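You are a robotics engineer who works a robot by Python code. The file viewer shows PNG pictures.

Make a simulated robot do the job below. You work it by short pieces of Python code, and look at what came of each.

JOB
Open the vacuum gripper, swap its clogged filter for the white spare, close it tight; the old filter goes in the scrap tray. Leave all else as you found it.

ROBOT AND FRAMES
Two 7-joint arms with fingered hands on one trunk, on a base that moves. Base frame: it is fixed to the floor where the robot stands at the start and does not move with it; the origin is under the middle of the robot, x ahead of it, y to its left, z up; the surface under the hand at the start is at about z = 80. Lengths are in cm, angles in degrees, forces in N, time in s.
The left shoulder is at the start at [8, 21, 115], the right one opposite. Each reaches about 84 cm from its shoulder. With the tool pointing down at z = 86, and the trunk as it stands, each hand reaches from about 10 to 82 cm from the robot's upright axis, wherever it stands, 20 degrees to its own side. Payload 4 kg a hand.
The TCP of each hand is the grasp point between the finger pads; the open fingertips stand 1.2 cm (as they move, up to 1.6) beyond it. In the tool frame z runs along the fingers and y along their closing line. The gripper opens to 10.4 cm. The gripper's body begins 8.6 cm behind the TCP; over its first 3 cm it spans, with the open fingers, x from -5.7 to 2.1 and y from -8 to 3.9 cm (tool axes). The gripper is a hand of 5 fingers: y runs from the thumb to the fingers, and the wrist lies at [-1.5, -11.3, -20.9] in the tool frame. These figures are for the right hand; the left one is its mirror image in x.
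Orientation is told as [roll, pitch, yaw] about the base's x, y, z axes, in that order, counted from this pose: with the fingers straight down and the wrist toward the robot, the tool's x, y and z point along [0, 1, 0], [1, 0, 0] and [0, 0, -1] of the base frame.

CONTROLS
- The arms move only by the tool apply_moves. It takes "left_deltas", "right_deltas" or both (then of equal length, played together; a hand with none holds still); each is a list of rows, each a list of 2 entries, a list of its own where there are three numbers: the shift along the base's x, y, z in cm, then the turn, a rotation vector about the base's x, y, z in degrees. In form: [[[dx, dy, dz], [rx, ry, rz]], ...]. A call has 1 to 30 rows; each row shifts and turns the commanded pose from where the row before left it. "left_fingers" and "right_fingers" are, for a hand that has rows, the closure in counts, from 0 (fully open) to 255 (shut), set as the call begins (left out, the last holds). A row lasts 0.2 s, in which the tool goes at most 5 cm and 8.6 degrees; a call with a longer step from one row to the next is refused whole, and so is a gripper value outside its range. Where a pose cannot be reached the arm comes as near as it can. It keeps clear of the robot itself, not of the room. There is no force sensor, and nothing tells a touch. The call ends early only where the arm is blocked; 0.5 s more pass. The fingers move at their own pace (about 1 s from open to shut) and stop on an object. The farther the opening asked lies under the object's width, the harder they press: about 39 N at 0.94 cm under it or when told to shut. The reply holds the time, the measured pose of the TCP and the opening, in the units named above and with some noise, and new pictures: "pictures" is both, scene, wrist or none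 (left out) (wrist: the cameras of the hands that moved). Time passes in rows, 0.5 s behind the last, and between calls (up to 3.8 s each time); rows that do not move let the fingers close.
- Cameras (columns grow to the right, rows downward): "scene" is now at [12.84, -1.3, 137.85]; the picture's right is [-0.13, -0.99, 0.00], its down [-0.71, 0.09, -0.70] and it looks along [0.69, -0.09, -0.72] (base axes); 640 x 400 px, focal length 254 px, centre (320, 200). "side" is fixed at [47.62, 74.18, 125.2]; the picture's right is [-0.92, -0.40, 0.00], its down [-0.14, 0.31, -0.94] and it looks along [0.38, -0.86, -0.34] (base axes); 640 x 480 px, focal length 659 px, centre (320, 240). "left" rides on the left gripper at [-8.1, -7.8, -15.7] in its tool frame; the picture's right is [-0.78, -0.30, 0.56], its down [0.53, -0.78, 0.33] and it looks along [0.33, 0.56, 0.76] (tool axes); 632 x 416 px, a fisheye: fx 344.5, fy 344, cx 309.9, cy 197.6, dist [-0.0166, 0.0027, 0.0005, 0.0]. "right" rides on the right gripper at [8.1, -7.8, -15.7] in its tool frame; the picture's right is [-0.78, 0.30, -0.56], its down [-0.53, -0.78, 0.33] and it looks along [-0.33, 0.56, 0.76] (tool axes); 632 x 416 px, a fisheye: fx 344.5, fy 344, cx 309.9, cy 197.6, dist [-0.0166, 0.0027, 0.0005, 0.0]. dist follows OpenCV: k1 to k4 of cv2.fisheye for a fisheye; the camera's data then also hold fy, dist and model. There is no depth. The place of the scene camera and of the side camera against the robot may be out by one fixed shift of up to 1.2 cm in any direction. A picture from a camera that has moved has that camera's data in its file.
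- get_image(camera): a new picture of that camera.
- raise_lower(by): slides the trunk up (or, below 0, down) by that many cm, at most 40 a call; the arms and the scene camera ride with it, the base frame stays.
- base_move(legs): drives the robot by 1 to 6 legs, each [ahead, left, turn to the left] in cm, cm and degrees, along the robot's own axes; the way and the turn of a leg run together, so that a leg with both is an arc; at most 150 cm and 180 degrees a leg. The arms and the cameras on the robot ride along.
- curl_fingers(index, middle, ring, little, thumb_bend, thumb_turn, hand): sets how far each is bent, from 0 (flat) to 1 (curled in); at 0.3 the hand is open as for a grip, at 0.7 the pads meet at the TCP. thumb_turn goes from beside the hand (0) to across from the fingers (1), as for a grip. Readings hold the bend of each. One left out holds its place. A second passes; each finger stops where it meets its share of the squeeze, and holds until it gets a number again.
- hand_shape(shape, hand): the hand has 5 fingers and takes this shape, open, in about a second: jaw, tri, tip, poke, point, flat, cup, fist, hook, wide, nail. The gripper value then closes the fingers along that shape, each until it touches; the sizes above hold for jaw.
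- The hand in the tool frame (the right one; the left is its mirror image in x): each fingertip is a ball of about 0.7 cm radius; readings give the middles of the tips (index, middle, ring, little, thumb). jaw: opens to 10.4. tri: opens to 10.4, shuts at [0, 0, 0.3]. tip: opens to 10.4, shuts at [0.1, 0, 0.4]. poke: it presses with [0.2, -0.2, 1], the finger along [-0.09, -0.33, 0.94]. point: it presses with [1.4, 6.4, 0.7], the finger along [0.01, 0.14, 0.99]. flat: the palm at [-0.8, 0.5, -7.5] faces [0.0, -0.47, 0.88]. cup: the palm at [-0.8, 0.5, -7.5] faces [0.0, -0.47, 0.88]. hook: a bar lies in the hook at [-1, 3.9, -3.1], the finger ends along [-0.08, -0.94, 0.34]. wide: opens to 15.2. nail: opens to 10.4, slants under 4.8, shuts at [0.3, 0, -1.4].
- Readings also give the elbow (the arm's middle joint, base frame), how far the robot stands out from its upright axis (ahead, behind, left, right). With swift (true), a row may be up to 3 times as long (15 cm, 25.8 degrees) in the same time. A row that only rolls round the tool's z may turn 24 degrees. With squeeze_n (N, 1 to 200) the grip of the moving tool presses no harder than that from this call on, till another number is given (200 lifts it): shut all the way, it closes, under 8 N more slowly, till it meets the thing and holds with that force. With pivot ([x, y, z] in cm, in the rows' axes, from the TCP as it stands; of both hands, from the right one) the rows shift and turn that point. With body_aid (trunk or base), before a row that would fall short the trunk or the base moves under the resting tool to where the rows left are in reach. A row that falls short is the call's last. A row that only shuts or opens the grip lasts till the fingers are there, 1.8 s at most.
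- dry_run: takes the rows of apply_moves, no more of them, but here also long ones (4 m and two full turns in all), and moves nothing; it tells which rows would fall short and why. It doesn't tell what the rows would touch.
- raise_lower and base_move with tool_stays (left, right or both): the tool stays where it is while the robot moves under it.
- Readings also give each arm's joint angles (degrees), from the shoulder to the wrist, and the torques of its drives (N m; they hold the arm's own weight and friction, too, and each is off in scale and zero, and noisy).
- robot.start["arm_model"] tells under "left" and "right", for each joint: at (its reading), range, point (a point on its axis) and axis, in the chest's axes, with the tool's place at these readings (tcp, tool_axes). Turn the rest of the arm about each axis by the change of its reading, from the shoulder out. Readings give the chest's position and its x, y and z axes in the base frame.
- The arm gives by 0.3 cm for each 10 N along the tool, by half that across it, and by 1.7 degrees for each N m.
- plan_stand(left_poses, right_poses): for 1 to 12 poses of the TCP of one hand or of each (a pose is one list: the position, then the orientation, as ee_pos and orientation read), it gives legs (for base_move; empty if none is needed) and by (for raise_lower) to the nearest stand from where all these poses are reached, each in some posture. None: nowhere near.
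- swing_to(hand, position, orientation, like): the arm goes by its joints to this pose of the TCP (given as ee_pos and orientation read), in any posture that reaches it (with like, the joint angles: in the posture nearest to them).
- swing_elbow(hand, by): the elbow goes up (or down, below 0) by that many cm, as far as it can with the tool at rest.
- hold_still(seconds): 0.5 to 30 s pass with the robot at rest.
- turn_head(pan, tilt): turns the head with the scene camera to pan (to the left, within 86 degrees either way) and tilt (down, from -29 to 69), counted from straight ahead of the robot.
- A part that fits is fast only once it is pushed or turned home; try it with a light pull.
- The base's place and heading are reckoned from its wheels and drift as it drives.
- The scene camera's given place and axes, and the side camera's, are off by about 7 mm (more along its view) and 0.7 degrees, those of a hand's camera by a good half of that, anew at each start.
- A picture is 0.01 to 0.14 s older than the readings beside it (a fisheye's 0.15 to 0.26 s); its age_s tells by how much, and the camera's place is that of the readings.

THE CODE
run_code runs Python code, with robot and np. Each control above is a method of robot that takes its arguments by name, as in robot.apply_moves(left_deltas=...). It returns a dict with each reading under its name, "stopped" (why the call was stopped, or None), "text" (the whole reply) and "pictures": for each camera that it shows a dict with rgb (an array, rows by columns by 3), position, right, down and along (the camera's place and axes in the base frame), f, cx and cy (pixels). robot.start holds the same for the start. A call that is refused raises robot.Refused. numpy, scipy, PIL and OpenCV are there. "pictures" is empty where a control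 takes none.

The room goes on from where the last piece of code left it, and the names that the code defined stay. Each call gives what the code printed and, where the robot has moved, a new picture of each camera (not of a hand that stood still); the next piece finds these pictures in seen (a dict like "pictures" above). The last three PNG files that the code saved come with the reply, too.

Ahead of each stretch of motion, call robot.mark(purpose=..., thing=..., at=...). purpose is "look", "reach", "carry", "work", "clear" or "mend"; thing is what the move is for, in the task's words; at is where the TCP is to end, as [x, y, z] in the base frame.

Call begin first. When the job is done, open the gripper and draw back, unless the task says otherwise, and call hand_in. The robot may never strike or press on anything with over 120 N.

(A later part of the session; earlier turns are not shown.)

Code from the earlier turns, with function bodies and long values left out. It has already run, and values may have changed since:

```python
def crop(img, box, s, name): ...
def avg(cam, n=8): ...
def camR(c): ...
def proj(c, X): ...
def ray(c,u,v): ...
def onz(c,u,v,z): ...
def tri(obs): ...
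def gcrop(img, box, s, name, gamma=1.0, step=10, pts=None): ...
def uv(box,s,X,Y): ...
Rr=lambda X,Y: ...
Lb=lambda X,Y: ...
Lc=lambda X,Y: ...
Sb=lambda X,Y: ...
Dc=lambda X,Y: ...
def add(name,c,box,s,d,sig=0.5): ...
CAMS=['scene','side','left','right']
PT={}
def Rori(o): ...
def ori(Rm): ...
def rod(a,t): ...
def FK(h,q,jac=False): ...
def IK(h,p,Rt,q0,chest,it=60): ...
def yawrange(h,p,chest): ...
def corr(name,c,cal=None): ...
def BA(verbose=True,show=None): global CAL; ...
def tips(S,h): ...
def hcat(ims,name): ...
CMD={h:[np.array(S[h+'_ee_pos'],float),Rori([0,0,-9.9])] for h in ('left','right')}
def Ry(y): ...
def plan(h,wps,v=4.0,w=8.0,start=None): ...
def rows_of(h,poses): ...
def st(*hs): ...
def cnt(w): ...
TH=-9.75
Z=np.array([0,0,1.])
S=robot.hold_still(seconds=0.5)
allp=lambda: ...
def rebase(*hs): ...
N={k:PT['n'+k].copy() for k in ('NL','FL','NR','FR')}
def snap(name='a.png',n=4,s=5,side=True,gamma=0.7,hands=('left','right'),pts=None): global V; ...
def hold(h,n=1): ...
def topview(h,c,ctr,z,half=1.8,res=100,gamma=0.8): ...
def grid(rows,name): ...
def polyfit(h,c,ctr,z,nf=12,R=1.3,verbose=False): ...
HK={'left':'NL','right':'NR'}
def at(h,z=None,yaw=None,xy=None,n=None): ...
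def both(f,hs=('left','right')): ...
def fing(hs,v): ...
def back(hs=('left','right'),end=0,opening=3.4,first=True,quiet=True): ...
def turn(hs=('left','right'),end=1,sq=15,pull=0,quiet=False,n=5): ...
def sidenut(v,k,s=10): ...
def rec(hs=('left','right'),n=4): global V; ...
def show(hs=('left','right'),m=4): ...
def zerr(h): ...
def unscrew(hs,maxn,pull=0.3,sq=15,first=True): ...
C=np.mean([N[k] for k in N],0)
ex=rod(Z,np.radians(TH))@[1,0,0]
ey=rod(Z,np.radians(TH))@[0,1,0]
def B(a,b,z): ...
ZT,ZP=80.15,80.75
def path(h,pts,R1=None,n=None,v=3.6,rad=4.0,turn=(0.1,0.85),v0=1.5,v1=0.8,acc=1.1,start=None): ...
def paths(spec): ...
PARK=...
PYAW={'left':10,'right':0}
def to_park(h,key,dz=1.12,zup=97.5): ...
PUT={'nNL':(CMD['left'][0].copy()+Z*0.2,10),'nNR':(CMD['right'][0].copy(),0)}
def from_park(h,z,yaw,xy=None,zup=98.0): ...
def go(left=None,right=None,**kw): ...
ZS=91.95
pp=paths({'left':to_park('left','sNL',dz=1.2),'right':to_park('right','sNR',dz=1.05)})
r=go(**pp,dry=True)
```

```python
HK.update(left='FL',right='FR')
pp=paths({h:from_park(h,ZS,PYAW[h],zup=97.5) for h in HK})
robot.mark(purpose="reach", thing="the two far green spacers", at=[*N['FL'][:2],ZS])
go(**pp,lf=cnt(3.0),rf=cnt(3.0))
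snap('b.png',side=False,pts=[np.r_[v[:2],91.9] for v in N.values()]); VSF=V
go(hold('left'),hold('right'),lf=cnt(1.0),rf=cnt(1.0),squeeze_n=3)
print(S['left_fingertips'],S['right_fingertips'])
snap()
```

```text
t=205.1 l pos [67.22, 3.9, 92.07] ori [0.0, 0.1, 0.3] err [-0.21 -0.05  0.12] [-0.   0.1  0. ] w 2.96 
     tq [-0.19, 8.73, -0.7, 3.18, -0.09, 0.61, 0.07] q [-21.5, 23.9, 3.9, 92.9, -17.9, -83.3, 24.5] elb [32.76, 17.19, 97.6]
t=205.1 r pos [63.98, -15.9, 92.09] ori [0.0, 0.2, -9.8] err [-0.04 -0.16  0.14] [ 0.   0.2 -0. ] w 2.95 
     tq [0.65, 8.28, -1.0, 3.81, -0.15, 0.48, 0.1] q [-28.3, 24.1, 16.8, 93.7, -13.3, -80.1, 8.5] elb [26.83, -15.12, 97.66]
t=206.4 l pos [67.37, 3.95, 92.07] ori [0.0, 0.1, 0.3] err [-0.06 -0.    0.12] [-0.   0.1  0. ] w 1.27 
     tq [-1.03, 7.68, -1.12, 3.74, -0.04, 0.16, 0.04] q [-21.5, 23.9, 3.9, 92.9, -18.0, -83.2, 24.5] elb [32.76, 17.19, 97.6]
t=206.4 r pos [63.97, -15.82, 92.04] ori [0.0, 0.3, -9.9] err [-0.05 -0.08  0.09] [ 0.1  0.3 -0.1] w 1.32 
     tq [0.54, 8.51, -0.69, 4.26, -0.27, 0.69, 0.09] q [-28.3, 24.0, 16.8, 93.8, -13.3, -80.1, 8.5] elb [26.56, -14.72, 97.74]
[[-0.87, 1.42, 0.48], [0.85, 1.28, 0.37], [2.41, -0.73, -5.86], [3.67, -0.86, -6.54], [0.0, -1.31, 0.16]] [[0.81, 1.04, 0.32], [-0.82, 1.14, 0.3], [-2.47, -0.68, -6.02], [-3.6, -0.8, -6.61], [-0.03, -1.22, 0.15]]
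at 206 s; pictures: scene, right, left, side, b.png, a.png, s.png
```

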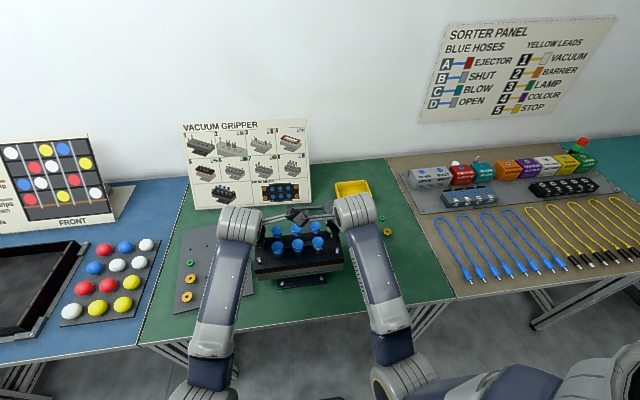

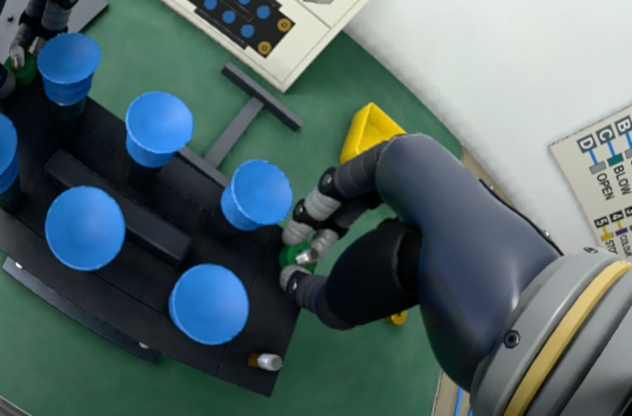

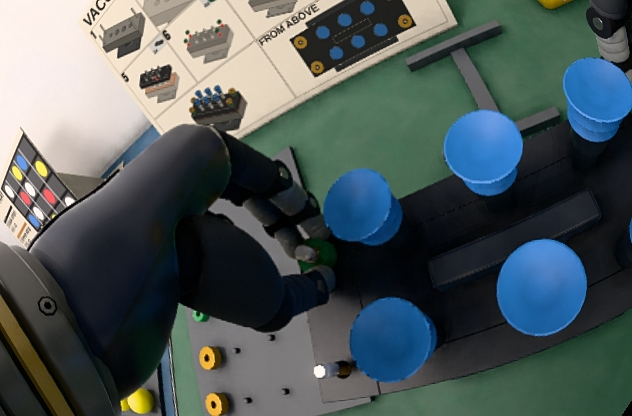

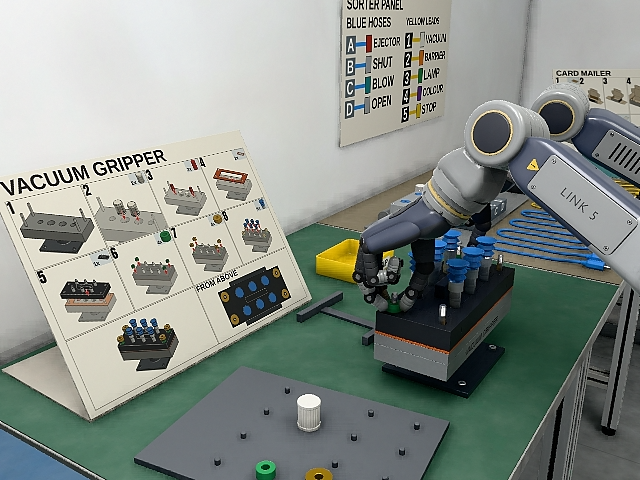

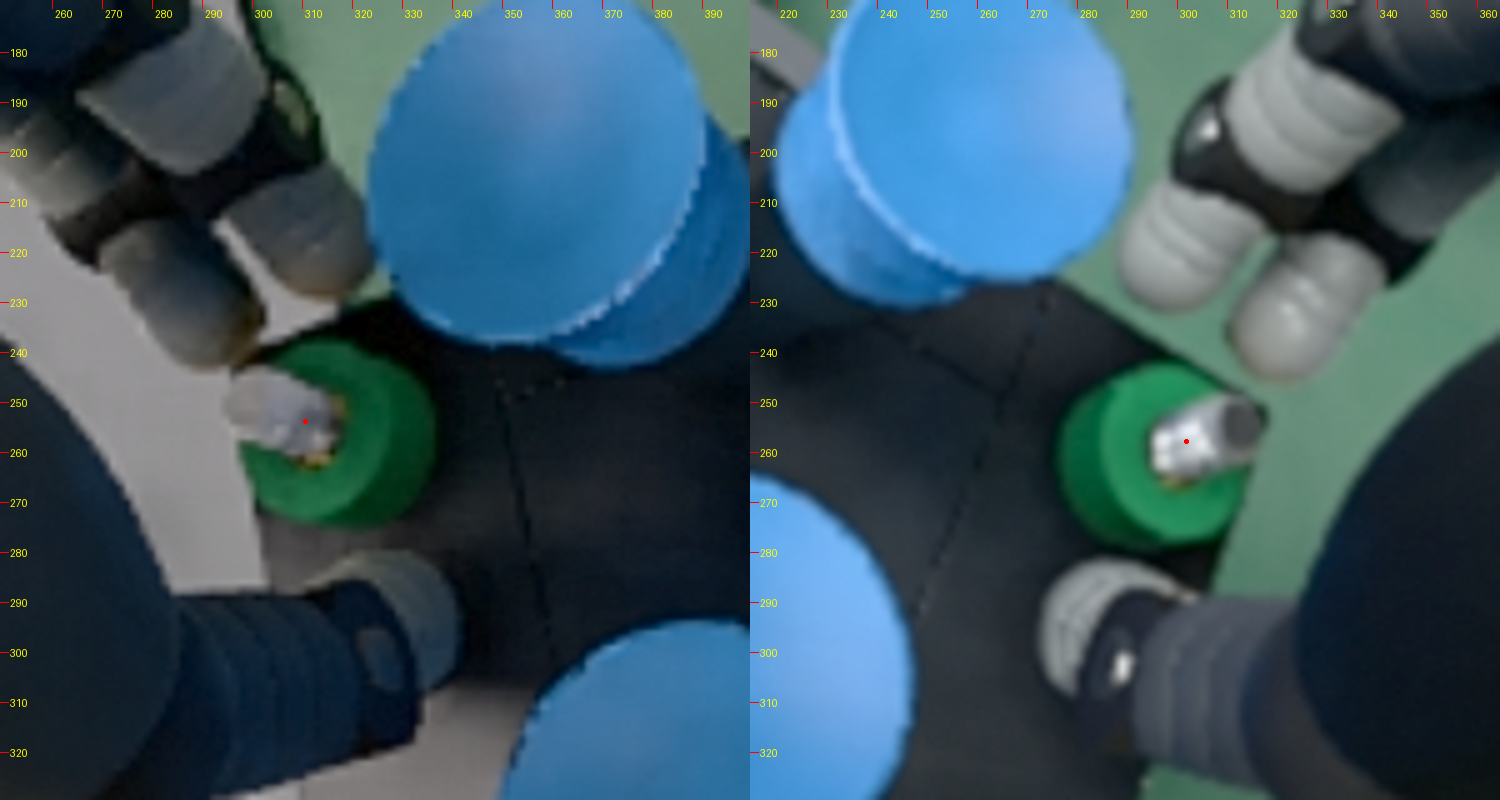

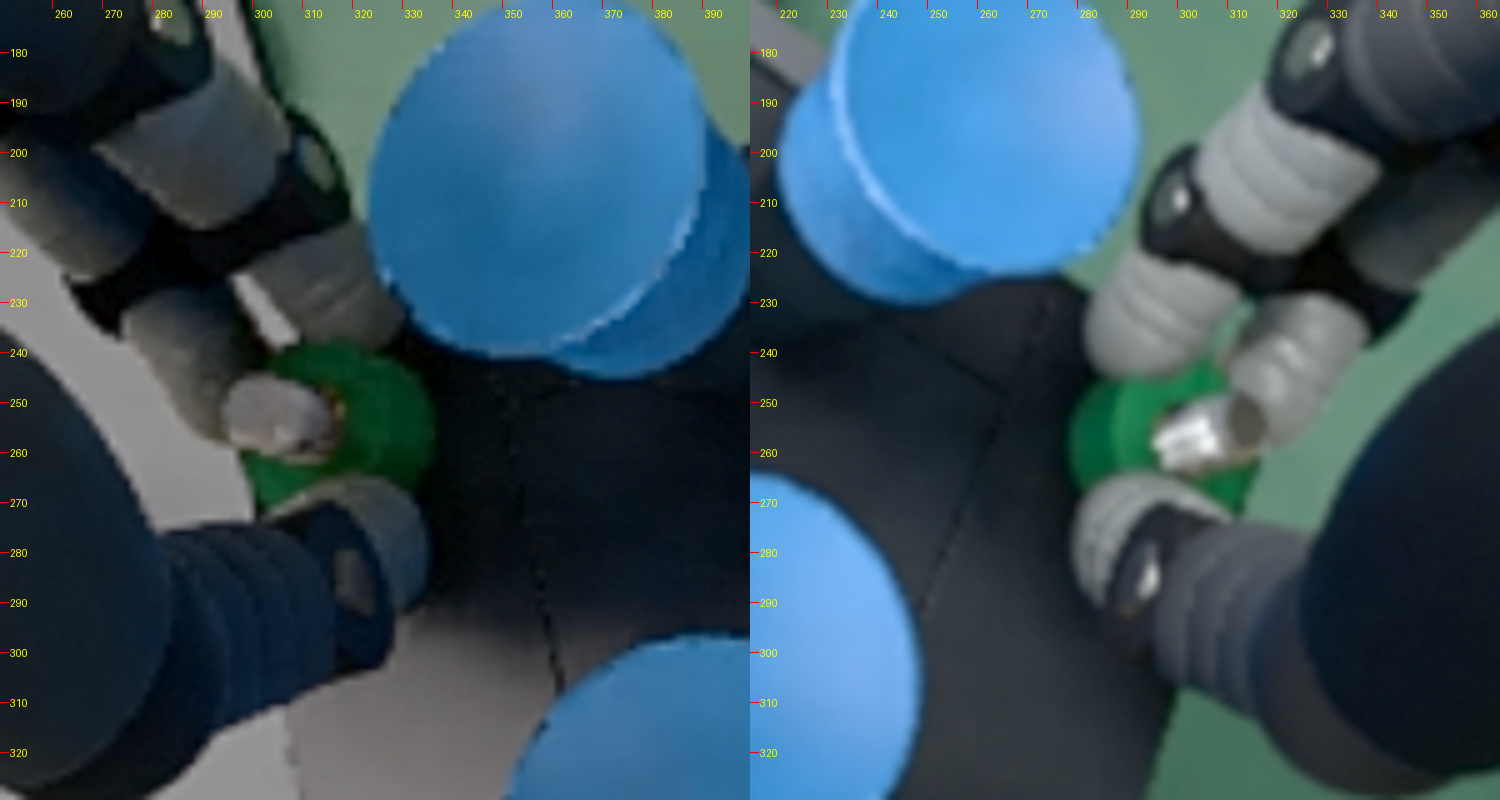

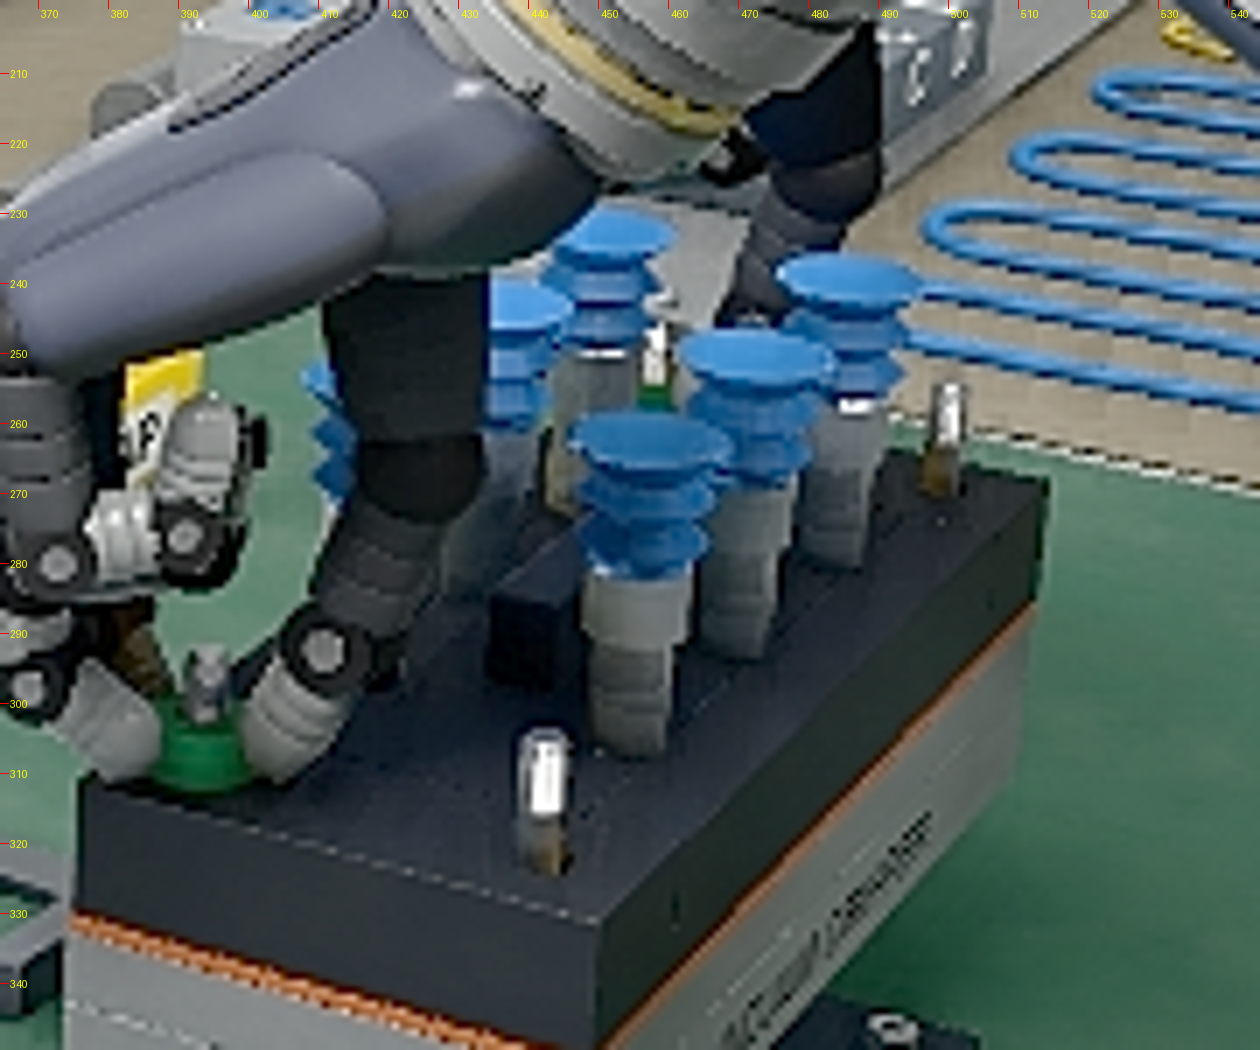

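```python
robot.mark(purpose="carry", thing="the two far green spacers", at=(PARK['sFL']+Z*1.2).tolist())
go(**both(lambda h:plan(h,[at(h,z=ZS+0.3,n=2),at(h,z=ZS+0.9,n=1),at(h,z=ZS+3.0,n=2)])))
print(S['left_fingertips'],S['right_fingertips'])
snap()
```

```text
t=207.8 l pos [67.27, 3.91, 94.99] ori [0.0, 0.1, 0.3] err [-0.16 -0.04  0.04] [-0.   0.1  0. ] w 0.76 
     tq [-0.61, 10.41, -0.98, 4.32, -0.23, 0.79, 0.1] q [-21.4, 27.2, 3.7, 95.0, -18.0, -88.3, 22.8] elb [34.21, 16.3, 98.34]
t=207.8 r pos [64.09, -16.05, 94.97] ori [0.0, 0.2, -9.8] err [ 0.07 -0.31  0.02] [ 0.   0.2 -0. ] w 1.09 
     tq [0.58, 9.05, -1.03, 4.71, -0.12, 0.75, 0.08] q [-27.7, 27.3, 16.4, 96.0, -13.8, -85.3, 7.1] elb [28.19, -14.41, 98.88]
[[-0.95, 1.07, 0.55], [0.89, 1.02, 0.37], [2.56, -0.61, -5.84], [3.61, -0.79, -6.42], [0.0, -1.42, 0.3]] [[0.79, 1.0, 0.42], [-0.98, 1.21, 0.35], [-2.48, -0.61, -6.18], [-3.62, -0.73, -6.6], [-0.03, -1.22, 0.15]]
at 208 s; pictures: scene, right, left, side, a.png, s.png
```

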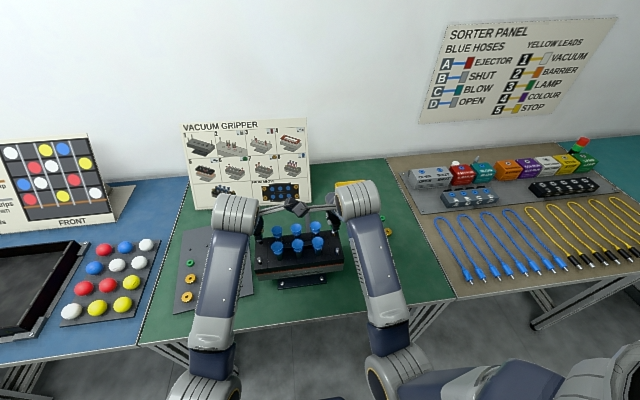

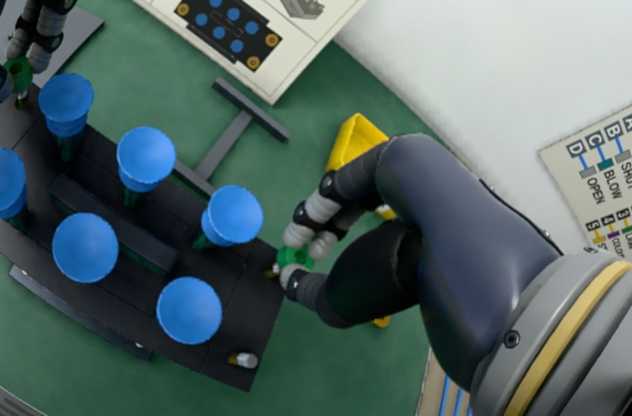

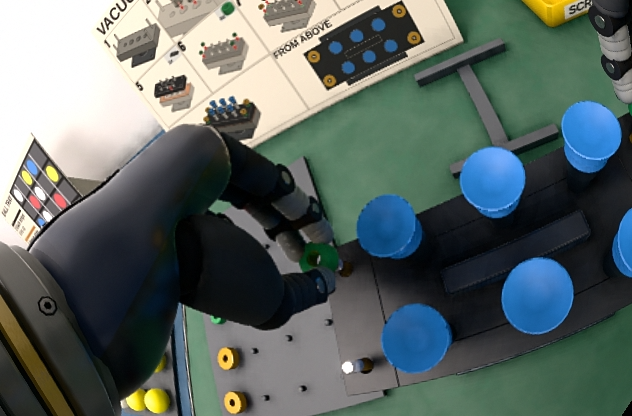

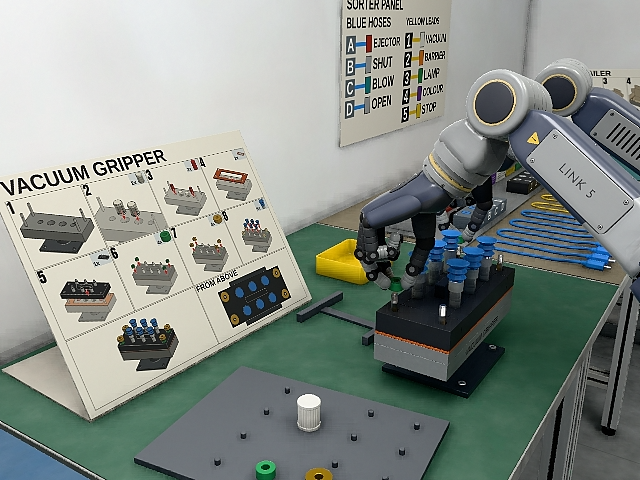

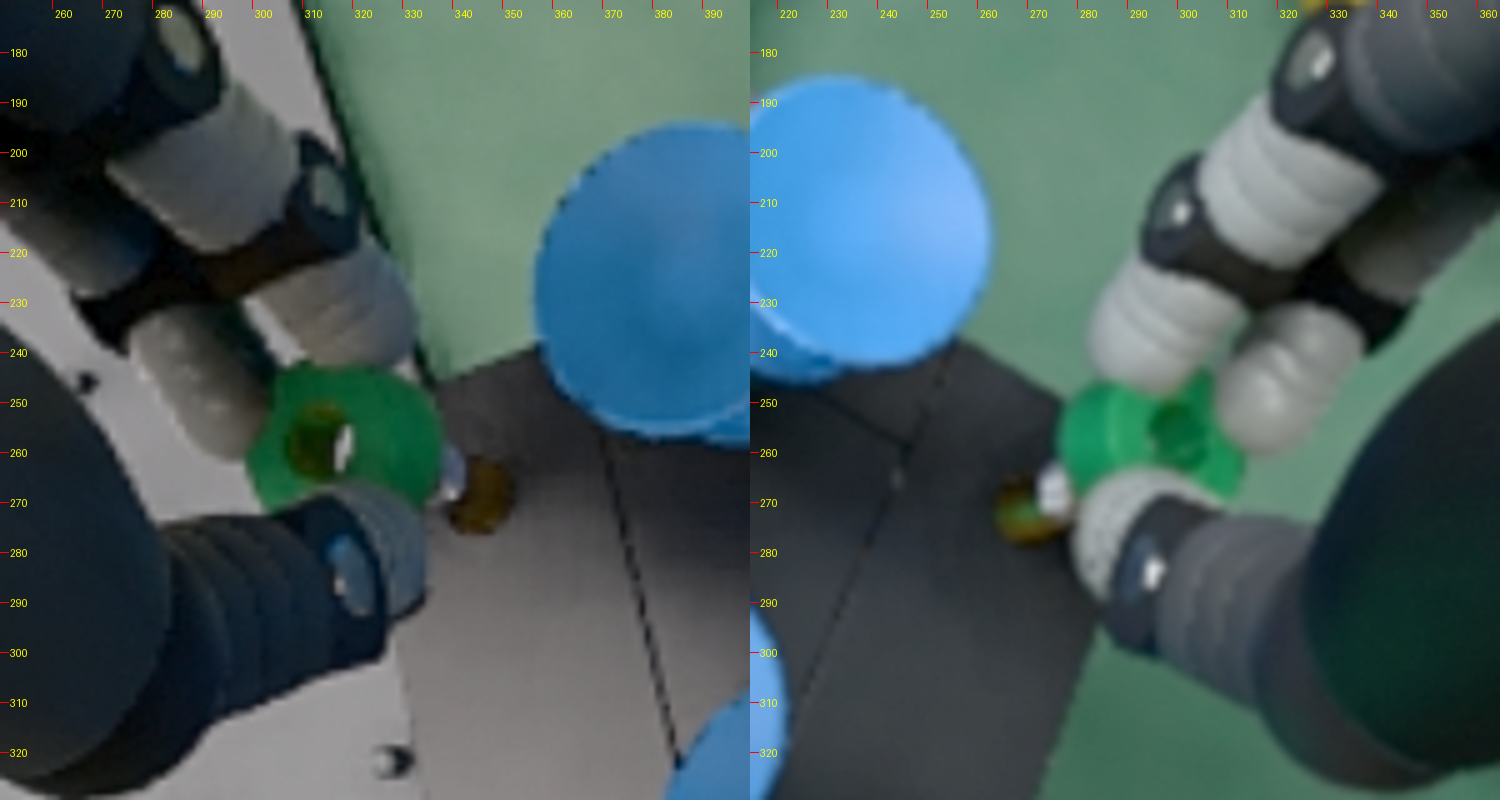

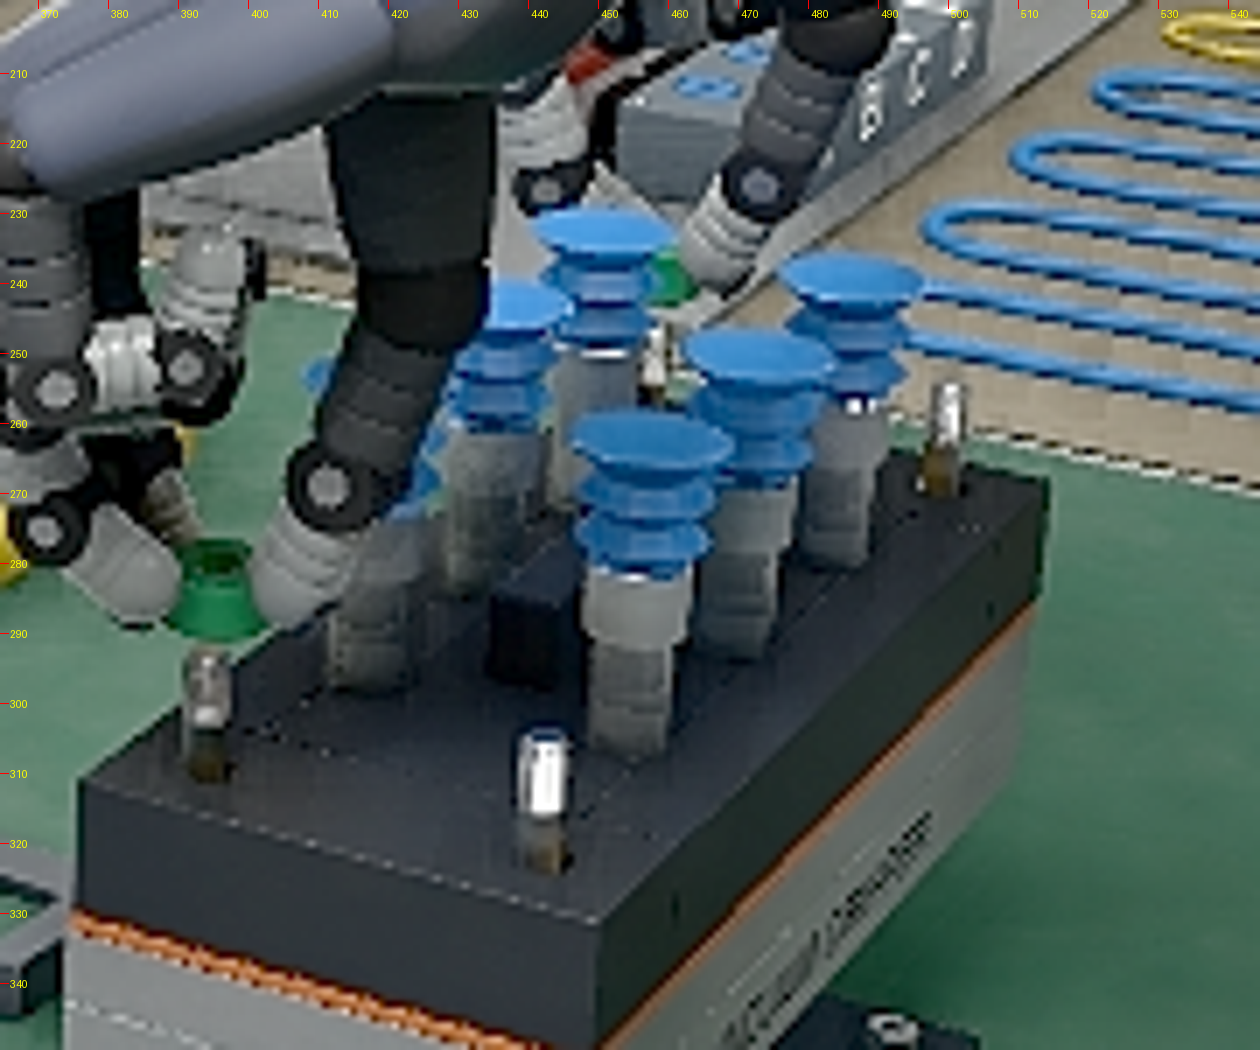

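```python
pp=paths({'left':to_park('left','sFL',dz=1.2),'right':to_park('right','sFR',dz=1.05)})
r=go(**pp,dry=True); assert 'every row is in reach' in r['text']
go(**pp)
robot.mark(purpose="clear", thing="the two far green spacers", at=CMD['left'][0].tolist())
go(hold('left'),hold('right'),lf=cnt(2.8),rf=cnt(2.8))
snap('a.png',side=False); VP4=V
PUT.update(sFL=(CMD['left'][0].copy(),10),sFR=(CMD['right'][0].copy(),0))
A5_={c:avg(c,6) for c in CAMS}
gcrop(A5_['scene']['rgb'], (170,170,480,345), 5, 'b.png', gamma=0.7)
```

```text
every row is in reach
left fingertips at the last pose, as now bent (base frame): [[74.4, 20.3, 81.5], [74.3, 22.1, 81.6], [72.7, 23.7, 87.8], [72.5, 24.8, 88.4], [71.9, 21.2, 81.7]]
right fingertips at the last pose, as now bent (base frame): [[74.2, -30.5, 80.8], [74.1, -32.2, 80.8], [72.0, -33.4, 87.3], [71.8, -34.5, 87.8], [71.9, -30.9, 81.0]]
t=210.8 l pos [73.35, 21.24, 82.07] ori [-0.1, 0.0, 0.3] err [0.05 0.04 0.12] [-0.1 -0.   0. ] w 0.72 
     tq [-0.72, 8.37, -1.15, 4.11, 0.13, 0.56, 0.11] q [-0.1, 20.3, 13.8, 77.7, -2.5, -60.4, -3.6] elb [32.19, 20.58, 97.14]
t=210.8 r pos [72.89, -31.07, 81.22] ori [0.0, 0.2, -9.8] err [-0.11 -0.08  0.02] [ 0.   0.2 -0. ] w 1.0 
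     tq [0.26, 12.43, -1.2, 4.95, 0.0, 0.64, 0.16] q [-6.2, 37.7, 22.7, 52.9, -4.7, -52.3, -14.9] elb [33.78, -19.02, 101.29]
t=212.3 l pos [73.27, 21.15, 81.99] ori [-0.1, 0.1, 0.3] err [-0.03 -0.05  0.04] [-0.1  0.1  0.1] w 3.27 
     tq [-0.5, 8.64, -0.97, 4.38, 0.09, 0.76, 0.09] q [-0.2, 20.2, 13.8, 77.7, -2.5, -60.5, -3.6] elb [32.19, 20.58, 97.14]
t=212.3 r pos [72.88, -31.07, 81.21] ori [0.0, 0.2, -9.8] err [-0.12 -0.08  0.01] [ 0.   0.2 -0. ] w 2.88 
     tq [0.44, 12.75, -1.31, 5.34, 0.04, 0.8, 0.17] q [-6.2, 37.7, 22.7, 52.9, -4.7, -52.4, -14.9] elb [33.78, -19.02, 101.29]
at 212 s; pictures: scene, right, left, side, a.png, b.png
```

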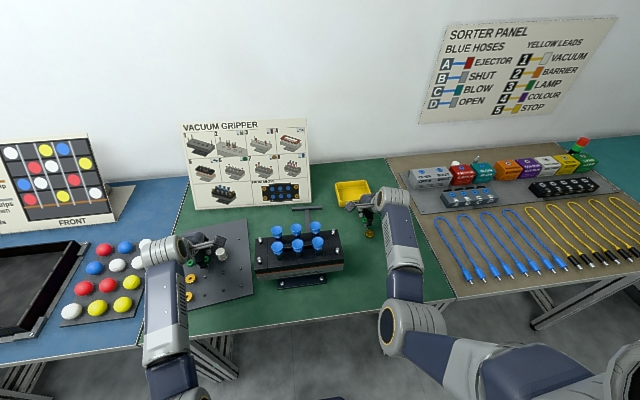

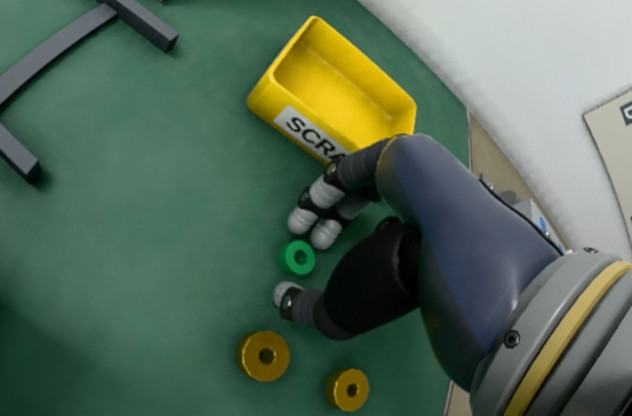

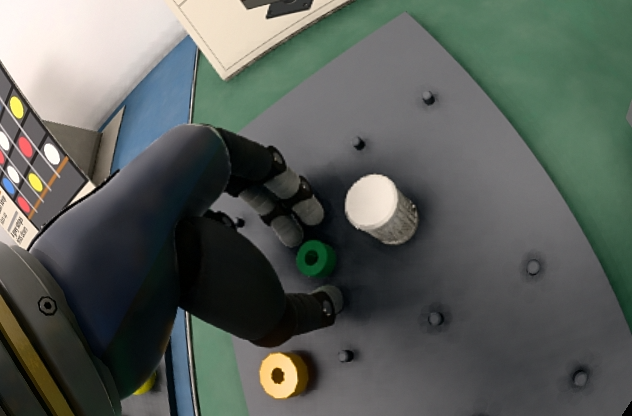

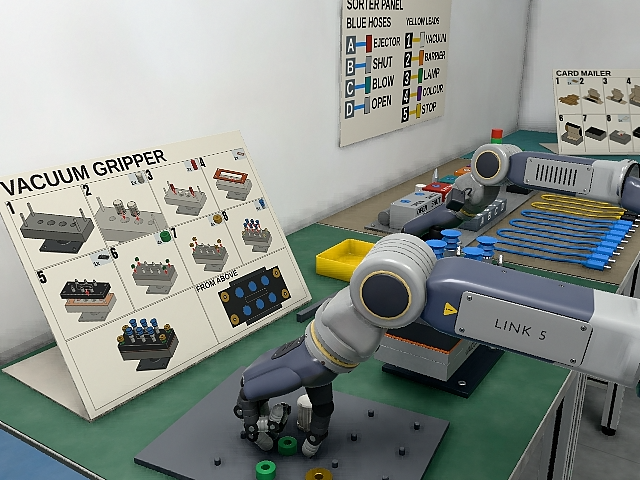

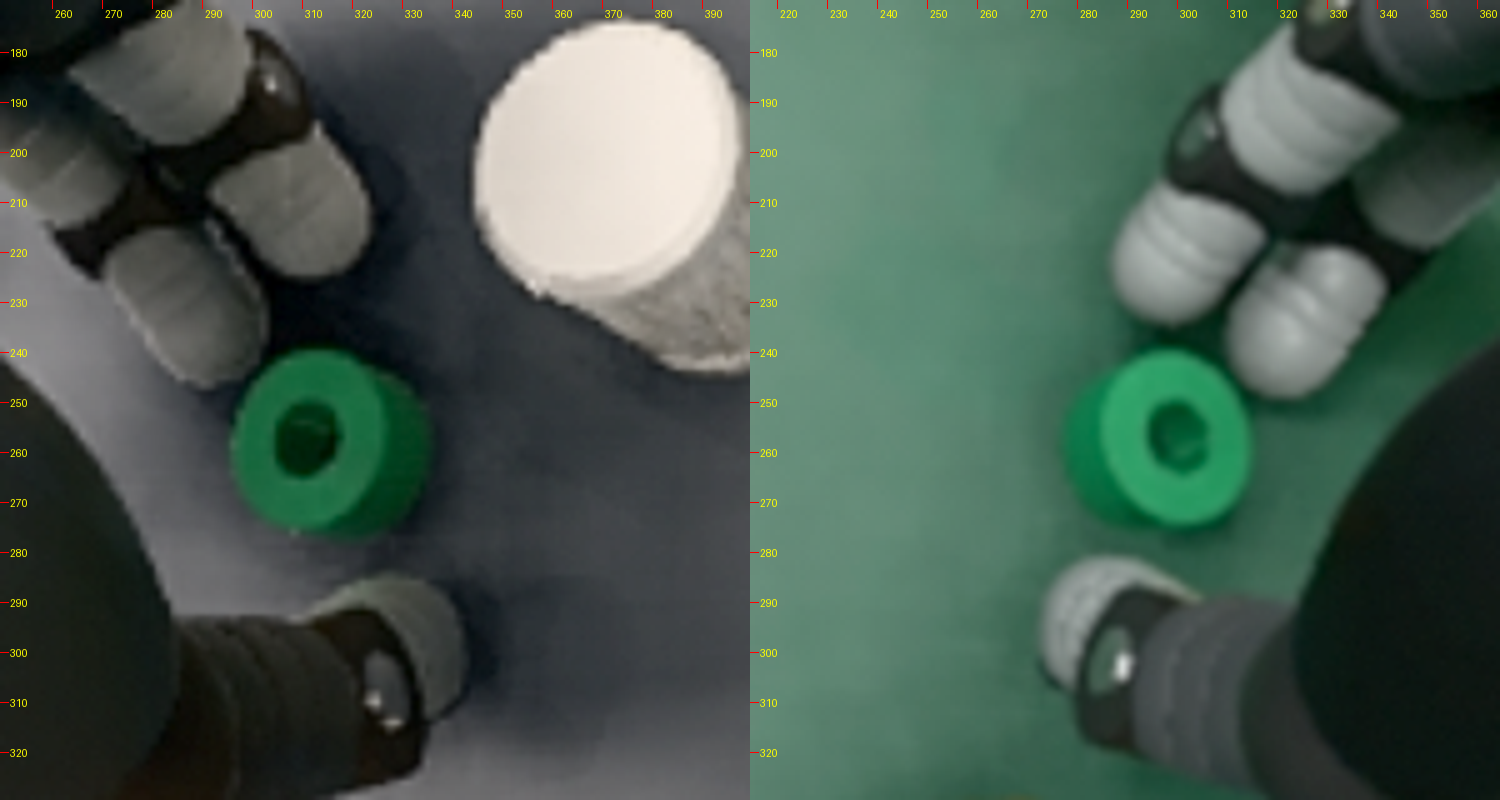

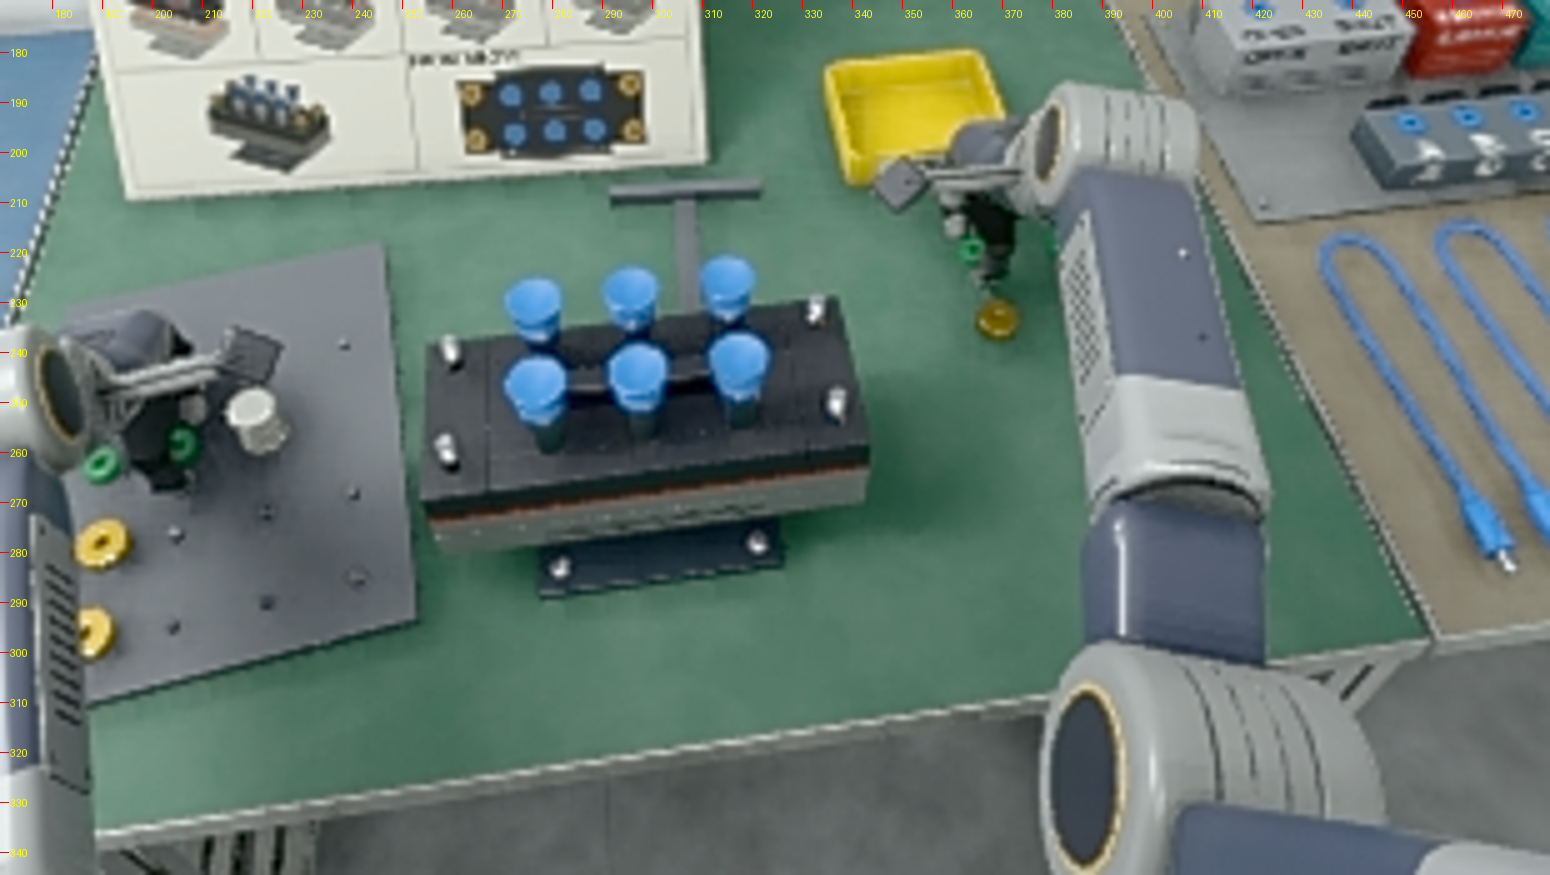

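```python
cs=corr('scene',A5_['scene'])
def body(p): d=np.array(p)-C; return np.round([d@ex,d@ey,p[2]],2)
print('table corner',body(onz(cs,456.3,297.1,ZT)),'edge',body(onz(cs,189,336,ZT)),body(onz(cs,409.5,210,ZT)))
for k in ('lidNL','lidNR','lidFL','lidFR','nNL','nFL','nNR','nFR','filt','hNL','hNR'): print(k,body(PT[k]))
RL={'left':rod(ex,np.radians(-3))@Ry(TH),'right':rod(ex,np.radians(14))@Ry(TH)}
GY={'left':9.45,'right':-9.45}; ZL=90.15; GX=-0.17
def lidpose(h,a,b,z): return B(a+GX,b+GY[h],z)
def to_lid(h):
    p=CMD[h][0]
    return ([np.r_[p[:2],93.5],lidpose(h,0,0,98),lidpose(h,0,0,92.8)],RL[h]),dict(rad=[7.0,2.4],turn=(0.2,0.7))
pp=paths({h:to_lid(h) for h in RL})
for h in pp: print(h,[body(p[0]).tolist() for p in pp[h]])
LA,LB=-5.0,-28.2
test={h:pp[h]+[(lidpose(h,0,0,ZL),RL[h]),(lidpose(h,0,0,97),RL[h]),(lidpose(h,LA/2,LB/2,97),RL[h]),(lidpose(h,LA,LB,96),RL[h]),(lidpose(h,LA,LB,81.7),RL[h])] for h in RL}
go(**test,dry=True)
```

```text
table corner [-15.01 -41.44  80.15] edge [-14.86  29.04  80.15] [ 17.11 -40.81  80.15]
lidNL [-4.76 11.54 90.85]
lidNR [ -4.76 -11.58  90.84]
lidFL [ 4.77 11.55 90.84]
lidFR [  4.78 -11.55  90.84]
nNL [-3.07 10.   93.27]
nFL [ 3.09  9.99 93.26]
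nNR [ -3.1  -10.    93.25]
nFR [ 3.07 -9.99 93.26]
filt [ 6.49 23.24 84.07]
hNL [11.4   2.06 81.38]
hNR [10.59 -8.81 81.38]
left [[5.96, 27.99, 83.43], [5.96, 27.99, 85.89], [5.92, 27.87, 89.17], [5.49, 26.56, 92.21], [4.64, 23.99, 94.21], [3.62, 20.93, 95.21], [2.59, 17.79, 95.97], [1.55, 14.66, 96.74], [0.6, 11.79, 97.43], [-0.1, 9.68, 96.82], [-0.17, 9.45, 94.92], [-0.17, 9.45, 93.57], [-0.17, 9.45, 92.8]]
right [[14.5, -23.5, 82.75], [14.5, -23.5, 85.34], [14.42, -23.43, 88.76], [13.48, -22.53, 91.96], [11.52, -20.65, 94.1], [9.12, -18.35, 95.15], [6.65, -15.98, 95.91], [4.19, -13.62, 96.66], [1.87, -11.4, 97.37], [0.08, -9.69, 97.01], [-0.17, -9.45, 95.03], [-0.17, -9.45, 93.6], [-0.17, -9.45, 92.8]]
every row is in reach
left fingertips at the last pose, as now bent (base frame): [[56.5, -24.2, 81.5], [56.6, -22.4, 81.3], [54.2, -20.1, 87.2], [54.3, -19.0, 87.7], [51.9, -22.5, 81.4]]
right fingertips at the last pose, as now bent (base frame): [[53.5, -41.1, 81.6], [53.2, -42.8, 81.1], [50.0, -45.2, 86.5], [49.6, -46.5, 86.9], [49.1, -41.2, 81.4]]
at 212 s; pictures: scene, side
```

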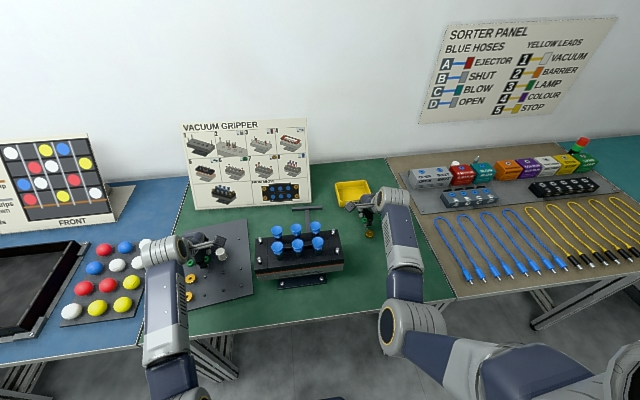

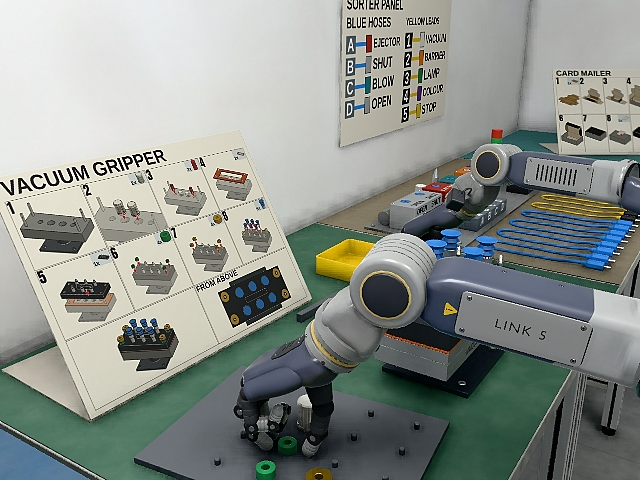

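```python
robot.mark(purpose="reach", thing="the lid of the vacuum gripper (both ends)", at=lidpose('left',0,0,ZL).tolist())
go(**{h:pp[h][:2] for h in pp},quiet=True)
go(**{h:pp[h][2:] for h in pp},lf=0,rf=0,squeeze_n=25)
print(S['left_fingertips'],S['right_fingertips'])
A6_={c:avg(c,6) for c in CAMS}
def tipsW(): return np.r_[tips(S,'left'),tips(S,'right')]
lidpts=[B(a,b,90.84) for a in (-4.76,4.76) for b in (-11.55,11.55)]+[np.r_[v[:2],93.1] for v in N.values()]
gcrop(A6_['left']['rgb'], (180,80,480,416), 4, 'a.png', gamma=0.55, pts=proj(corr('left',A6_['left']),lidpts))
gcrop(A6_['right']['rgb'], (140,80,440,416), 4, 'b.png', gamma=0.55, pts=proj(corr('right',A6_['right']),lidpts))
gcrop(A6_['side']['rgb'],(340,200,545,370),6,'c.png',gamma=.7,pts=proj(corr('side',A6_['side']),lidpts))
```

```text
t=215.9 l pos [64.04, 3.82, 92.85] ori [-2.7, 0.4, -9.8] err [-0.08 -0.15  0.05] [ 0.4  0.3 -0.1] w 9.88 
     tq [-0.52, 8.13, -0.74, 4.51, -0.07, 1.0, 0.06] q [-18.6, 18.5, 2.8, 101.7, -8.2, -84.0, 14.9] elb [30.46, 18.97, 96.93]
t=215.9 r pos [60.99, -14.62, 92.82] ori [13.7, 0.1, -9.8] err [0.07 0.04 0.02] [-0.3  0.1 -0. ] w 9.93 
     tq [0.25, 7.88, -0.96, 4.85, 0.07, 0.71, 0.12] q [-28.9, 17.5, 23.3, 102.4, 1.6, -80.4, 9.1] elb [23.39, -15.19, 96.89]
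[[-0.84, 5.81, 0.36], [0.8, 5.79, 0.39], [2.49, -0.77, -5.53], [3.7, -0.77, -6.18], [-0.04, -5.89, 0.18]] [[0.92, 5.9, 0.31], [-0.87, 5.92, 0.38], [-2.44, -0.74, -5.49], [-3.63, -0.78, -6.16], [0.0, -5.96, 0.14]]
at 216 s; pictures: scene, right, left, side, a.png, b.png, c.png
```

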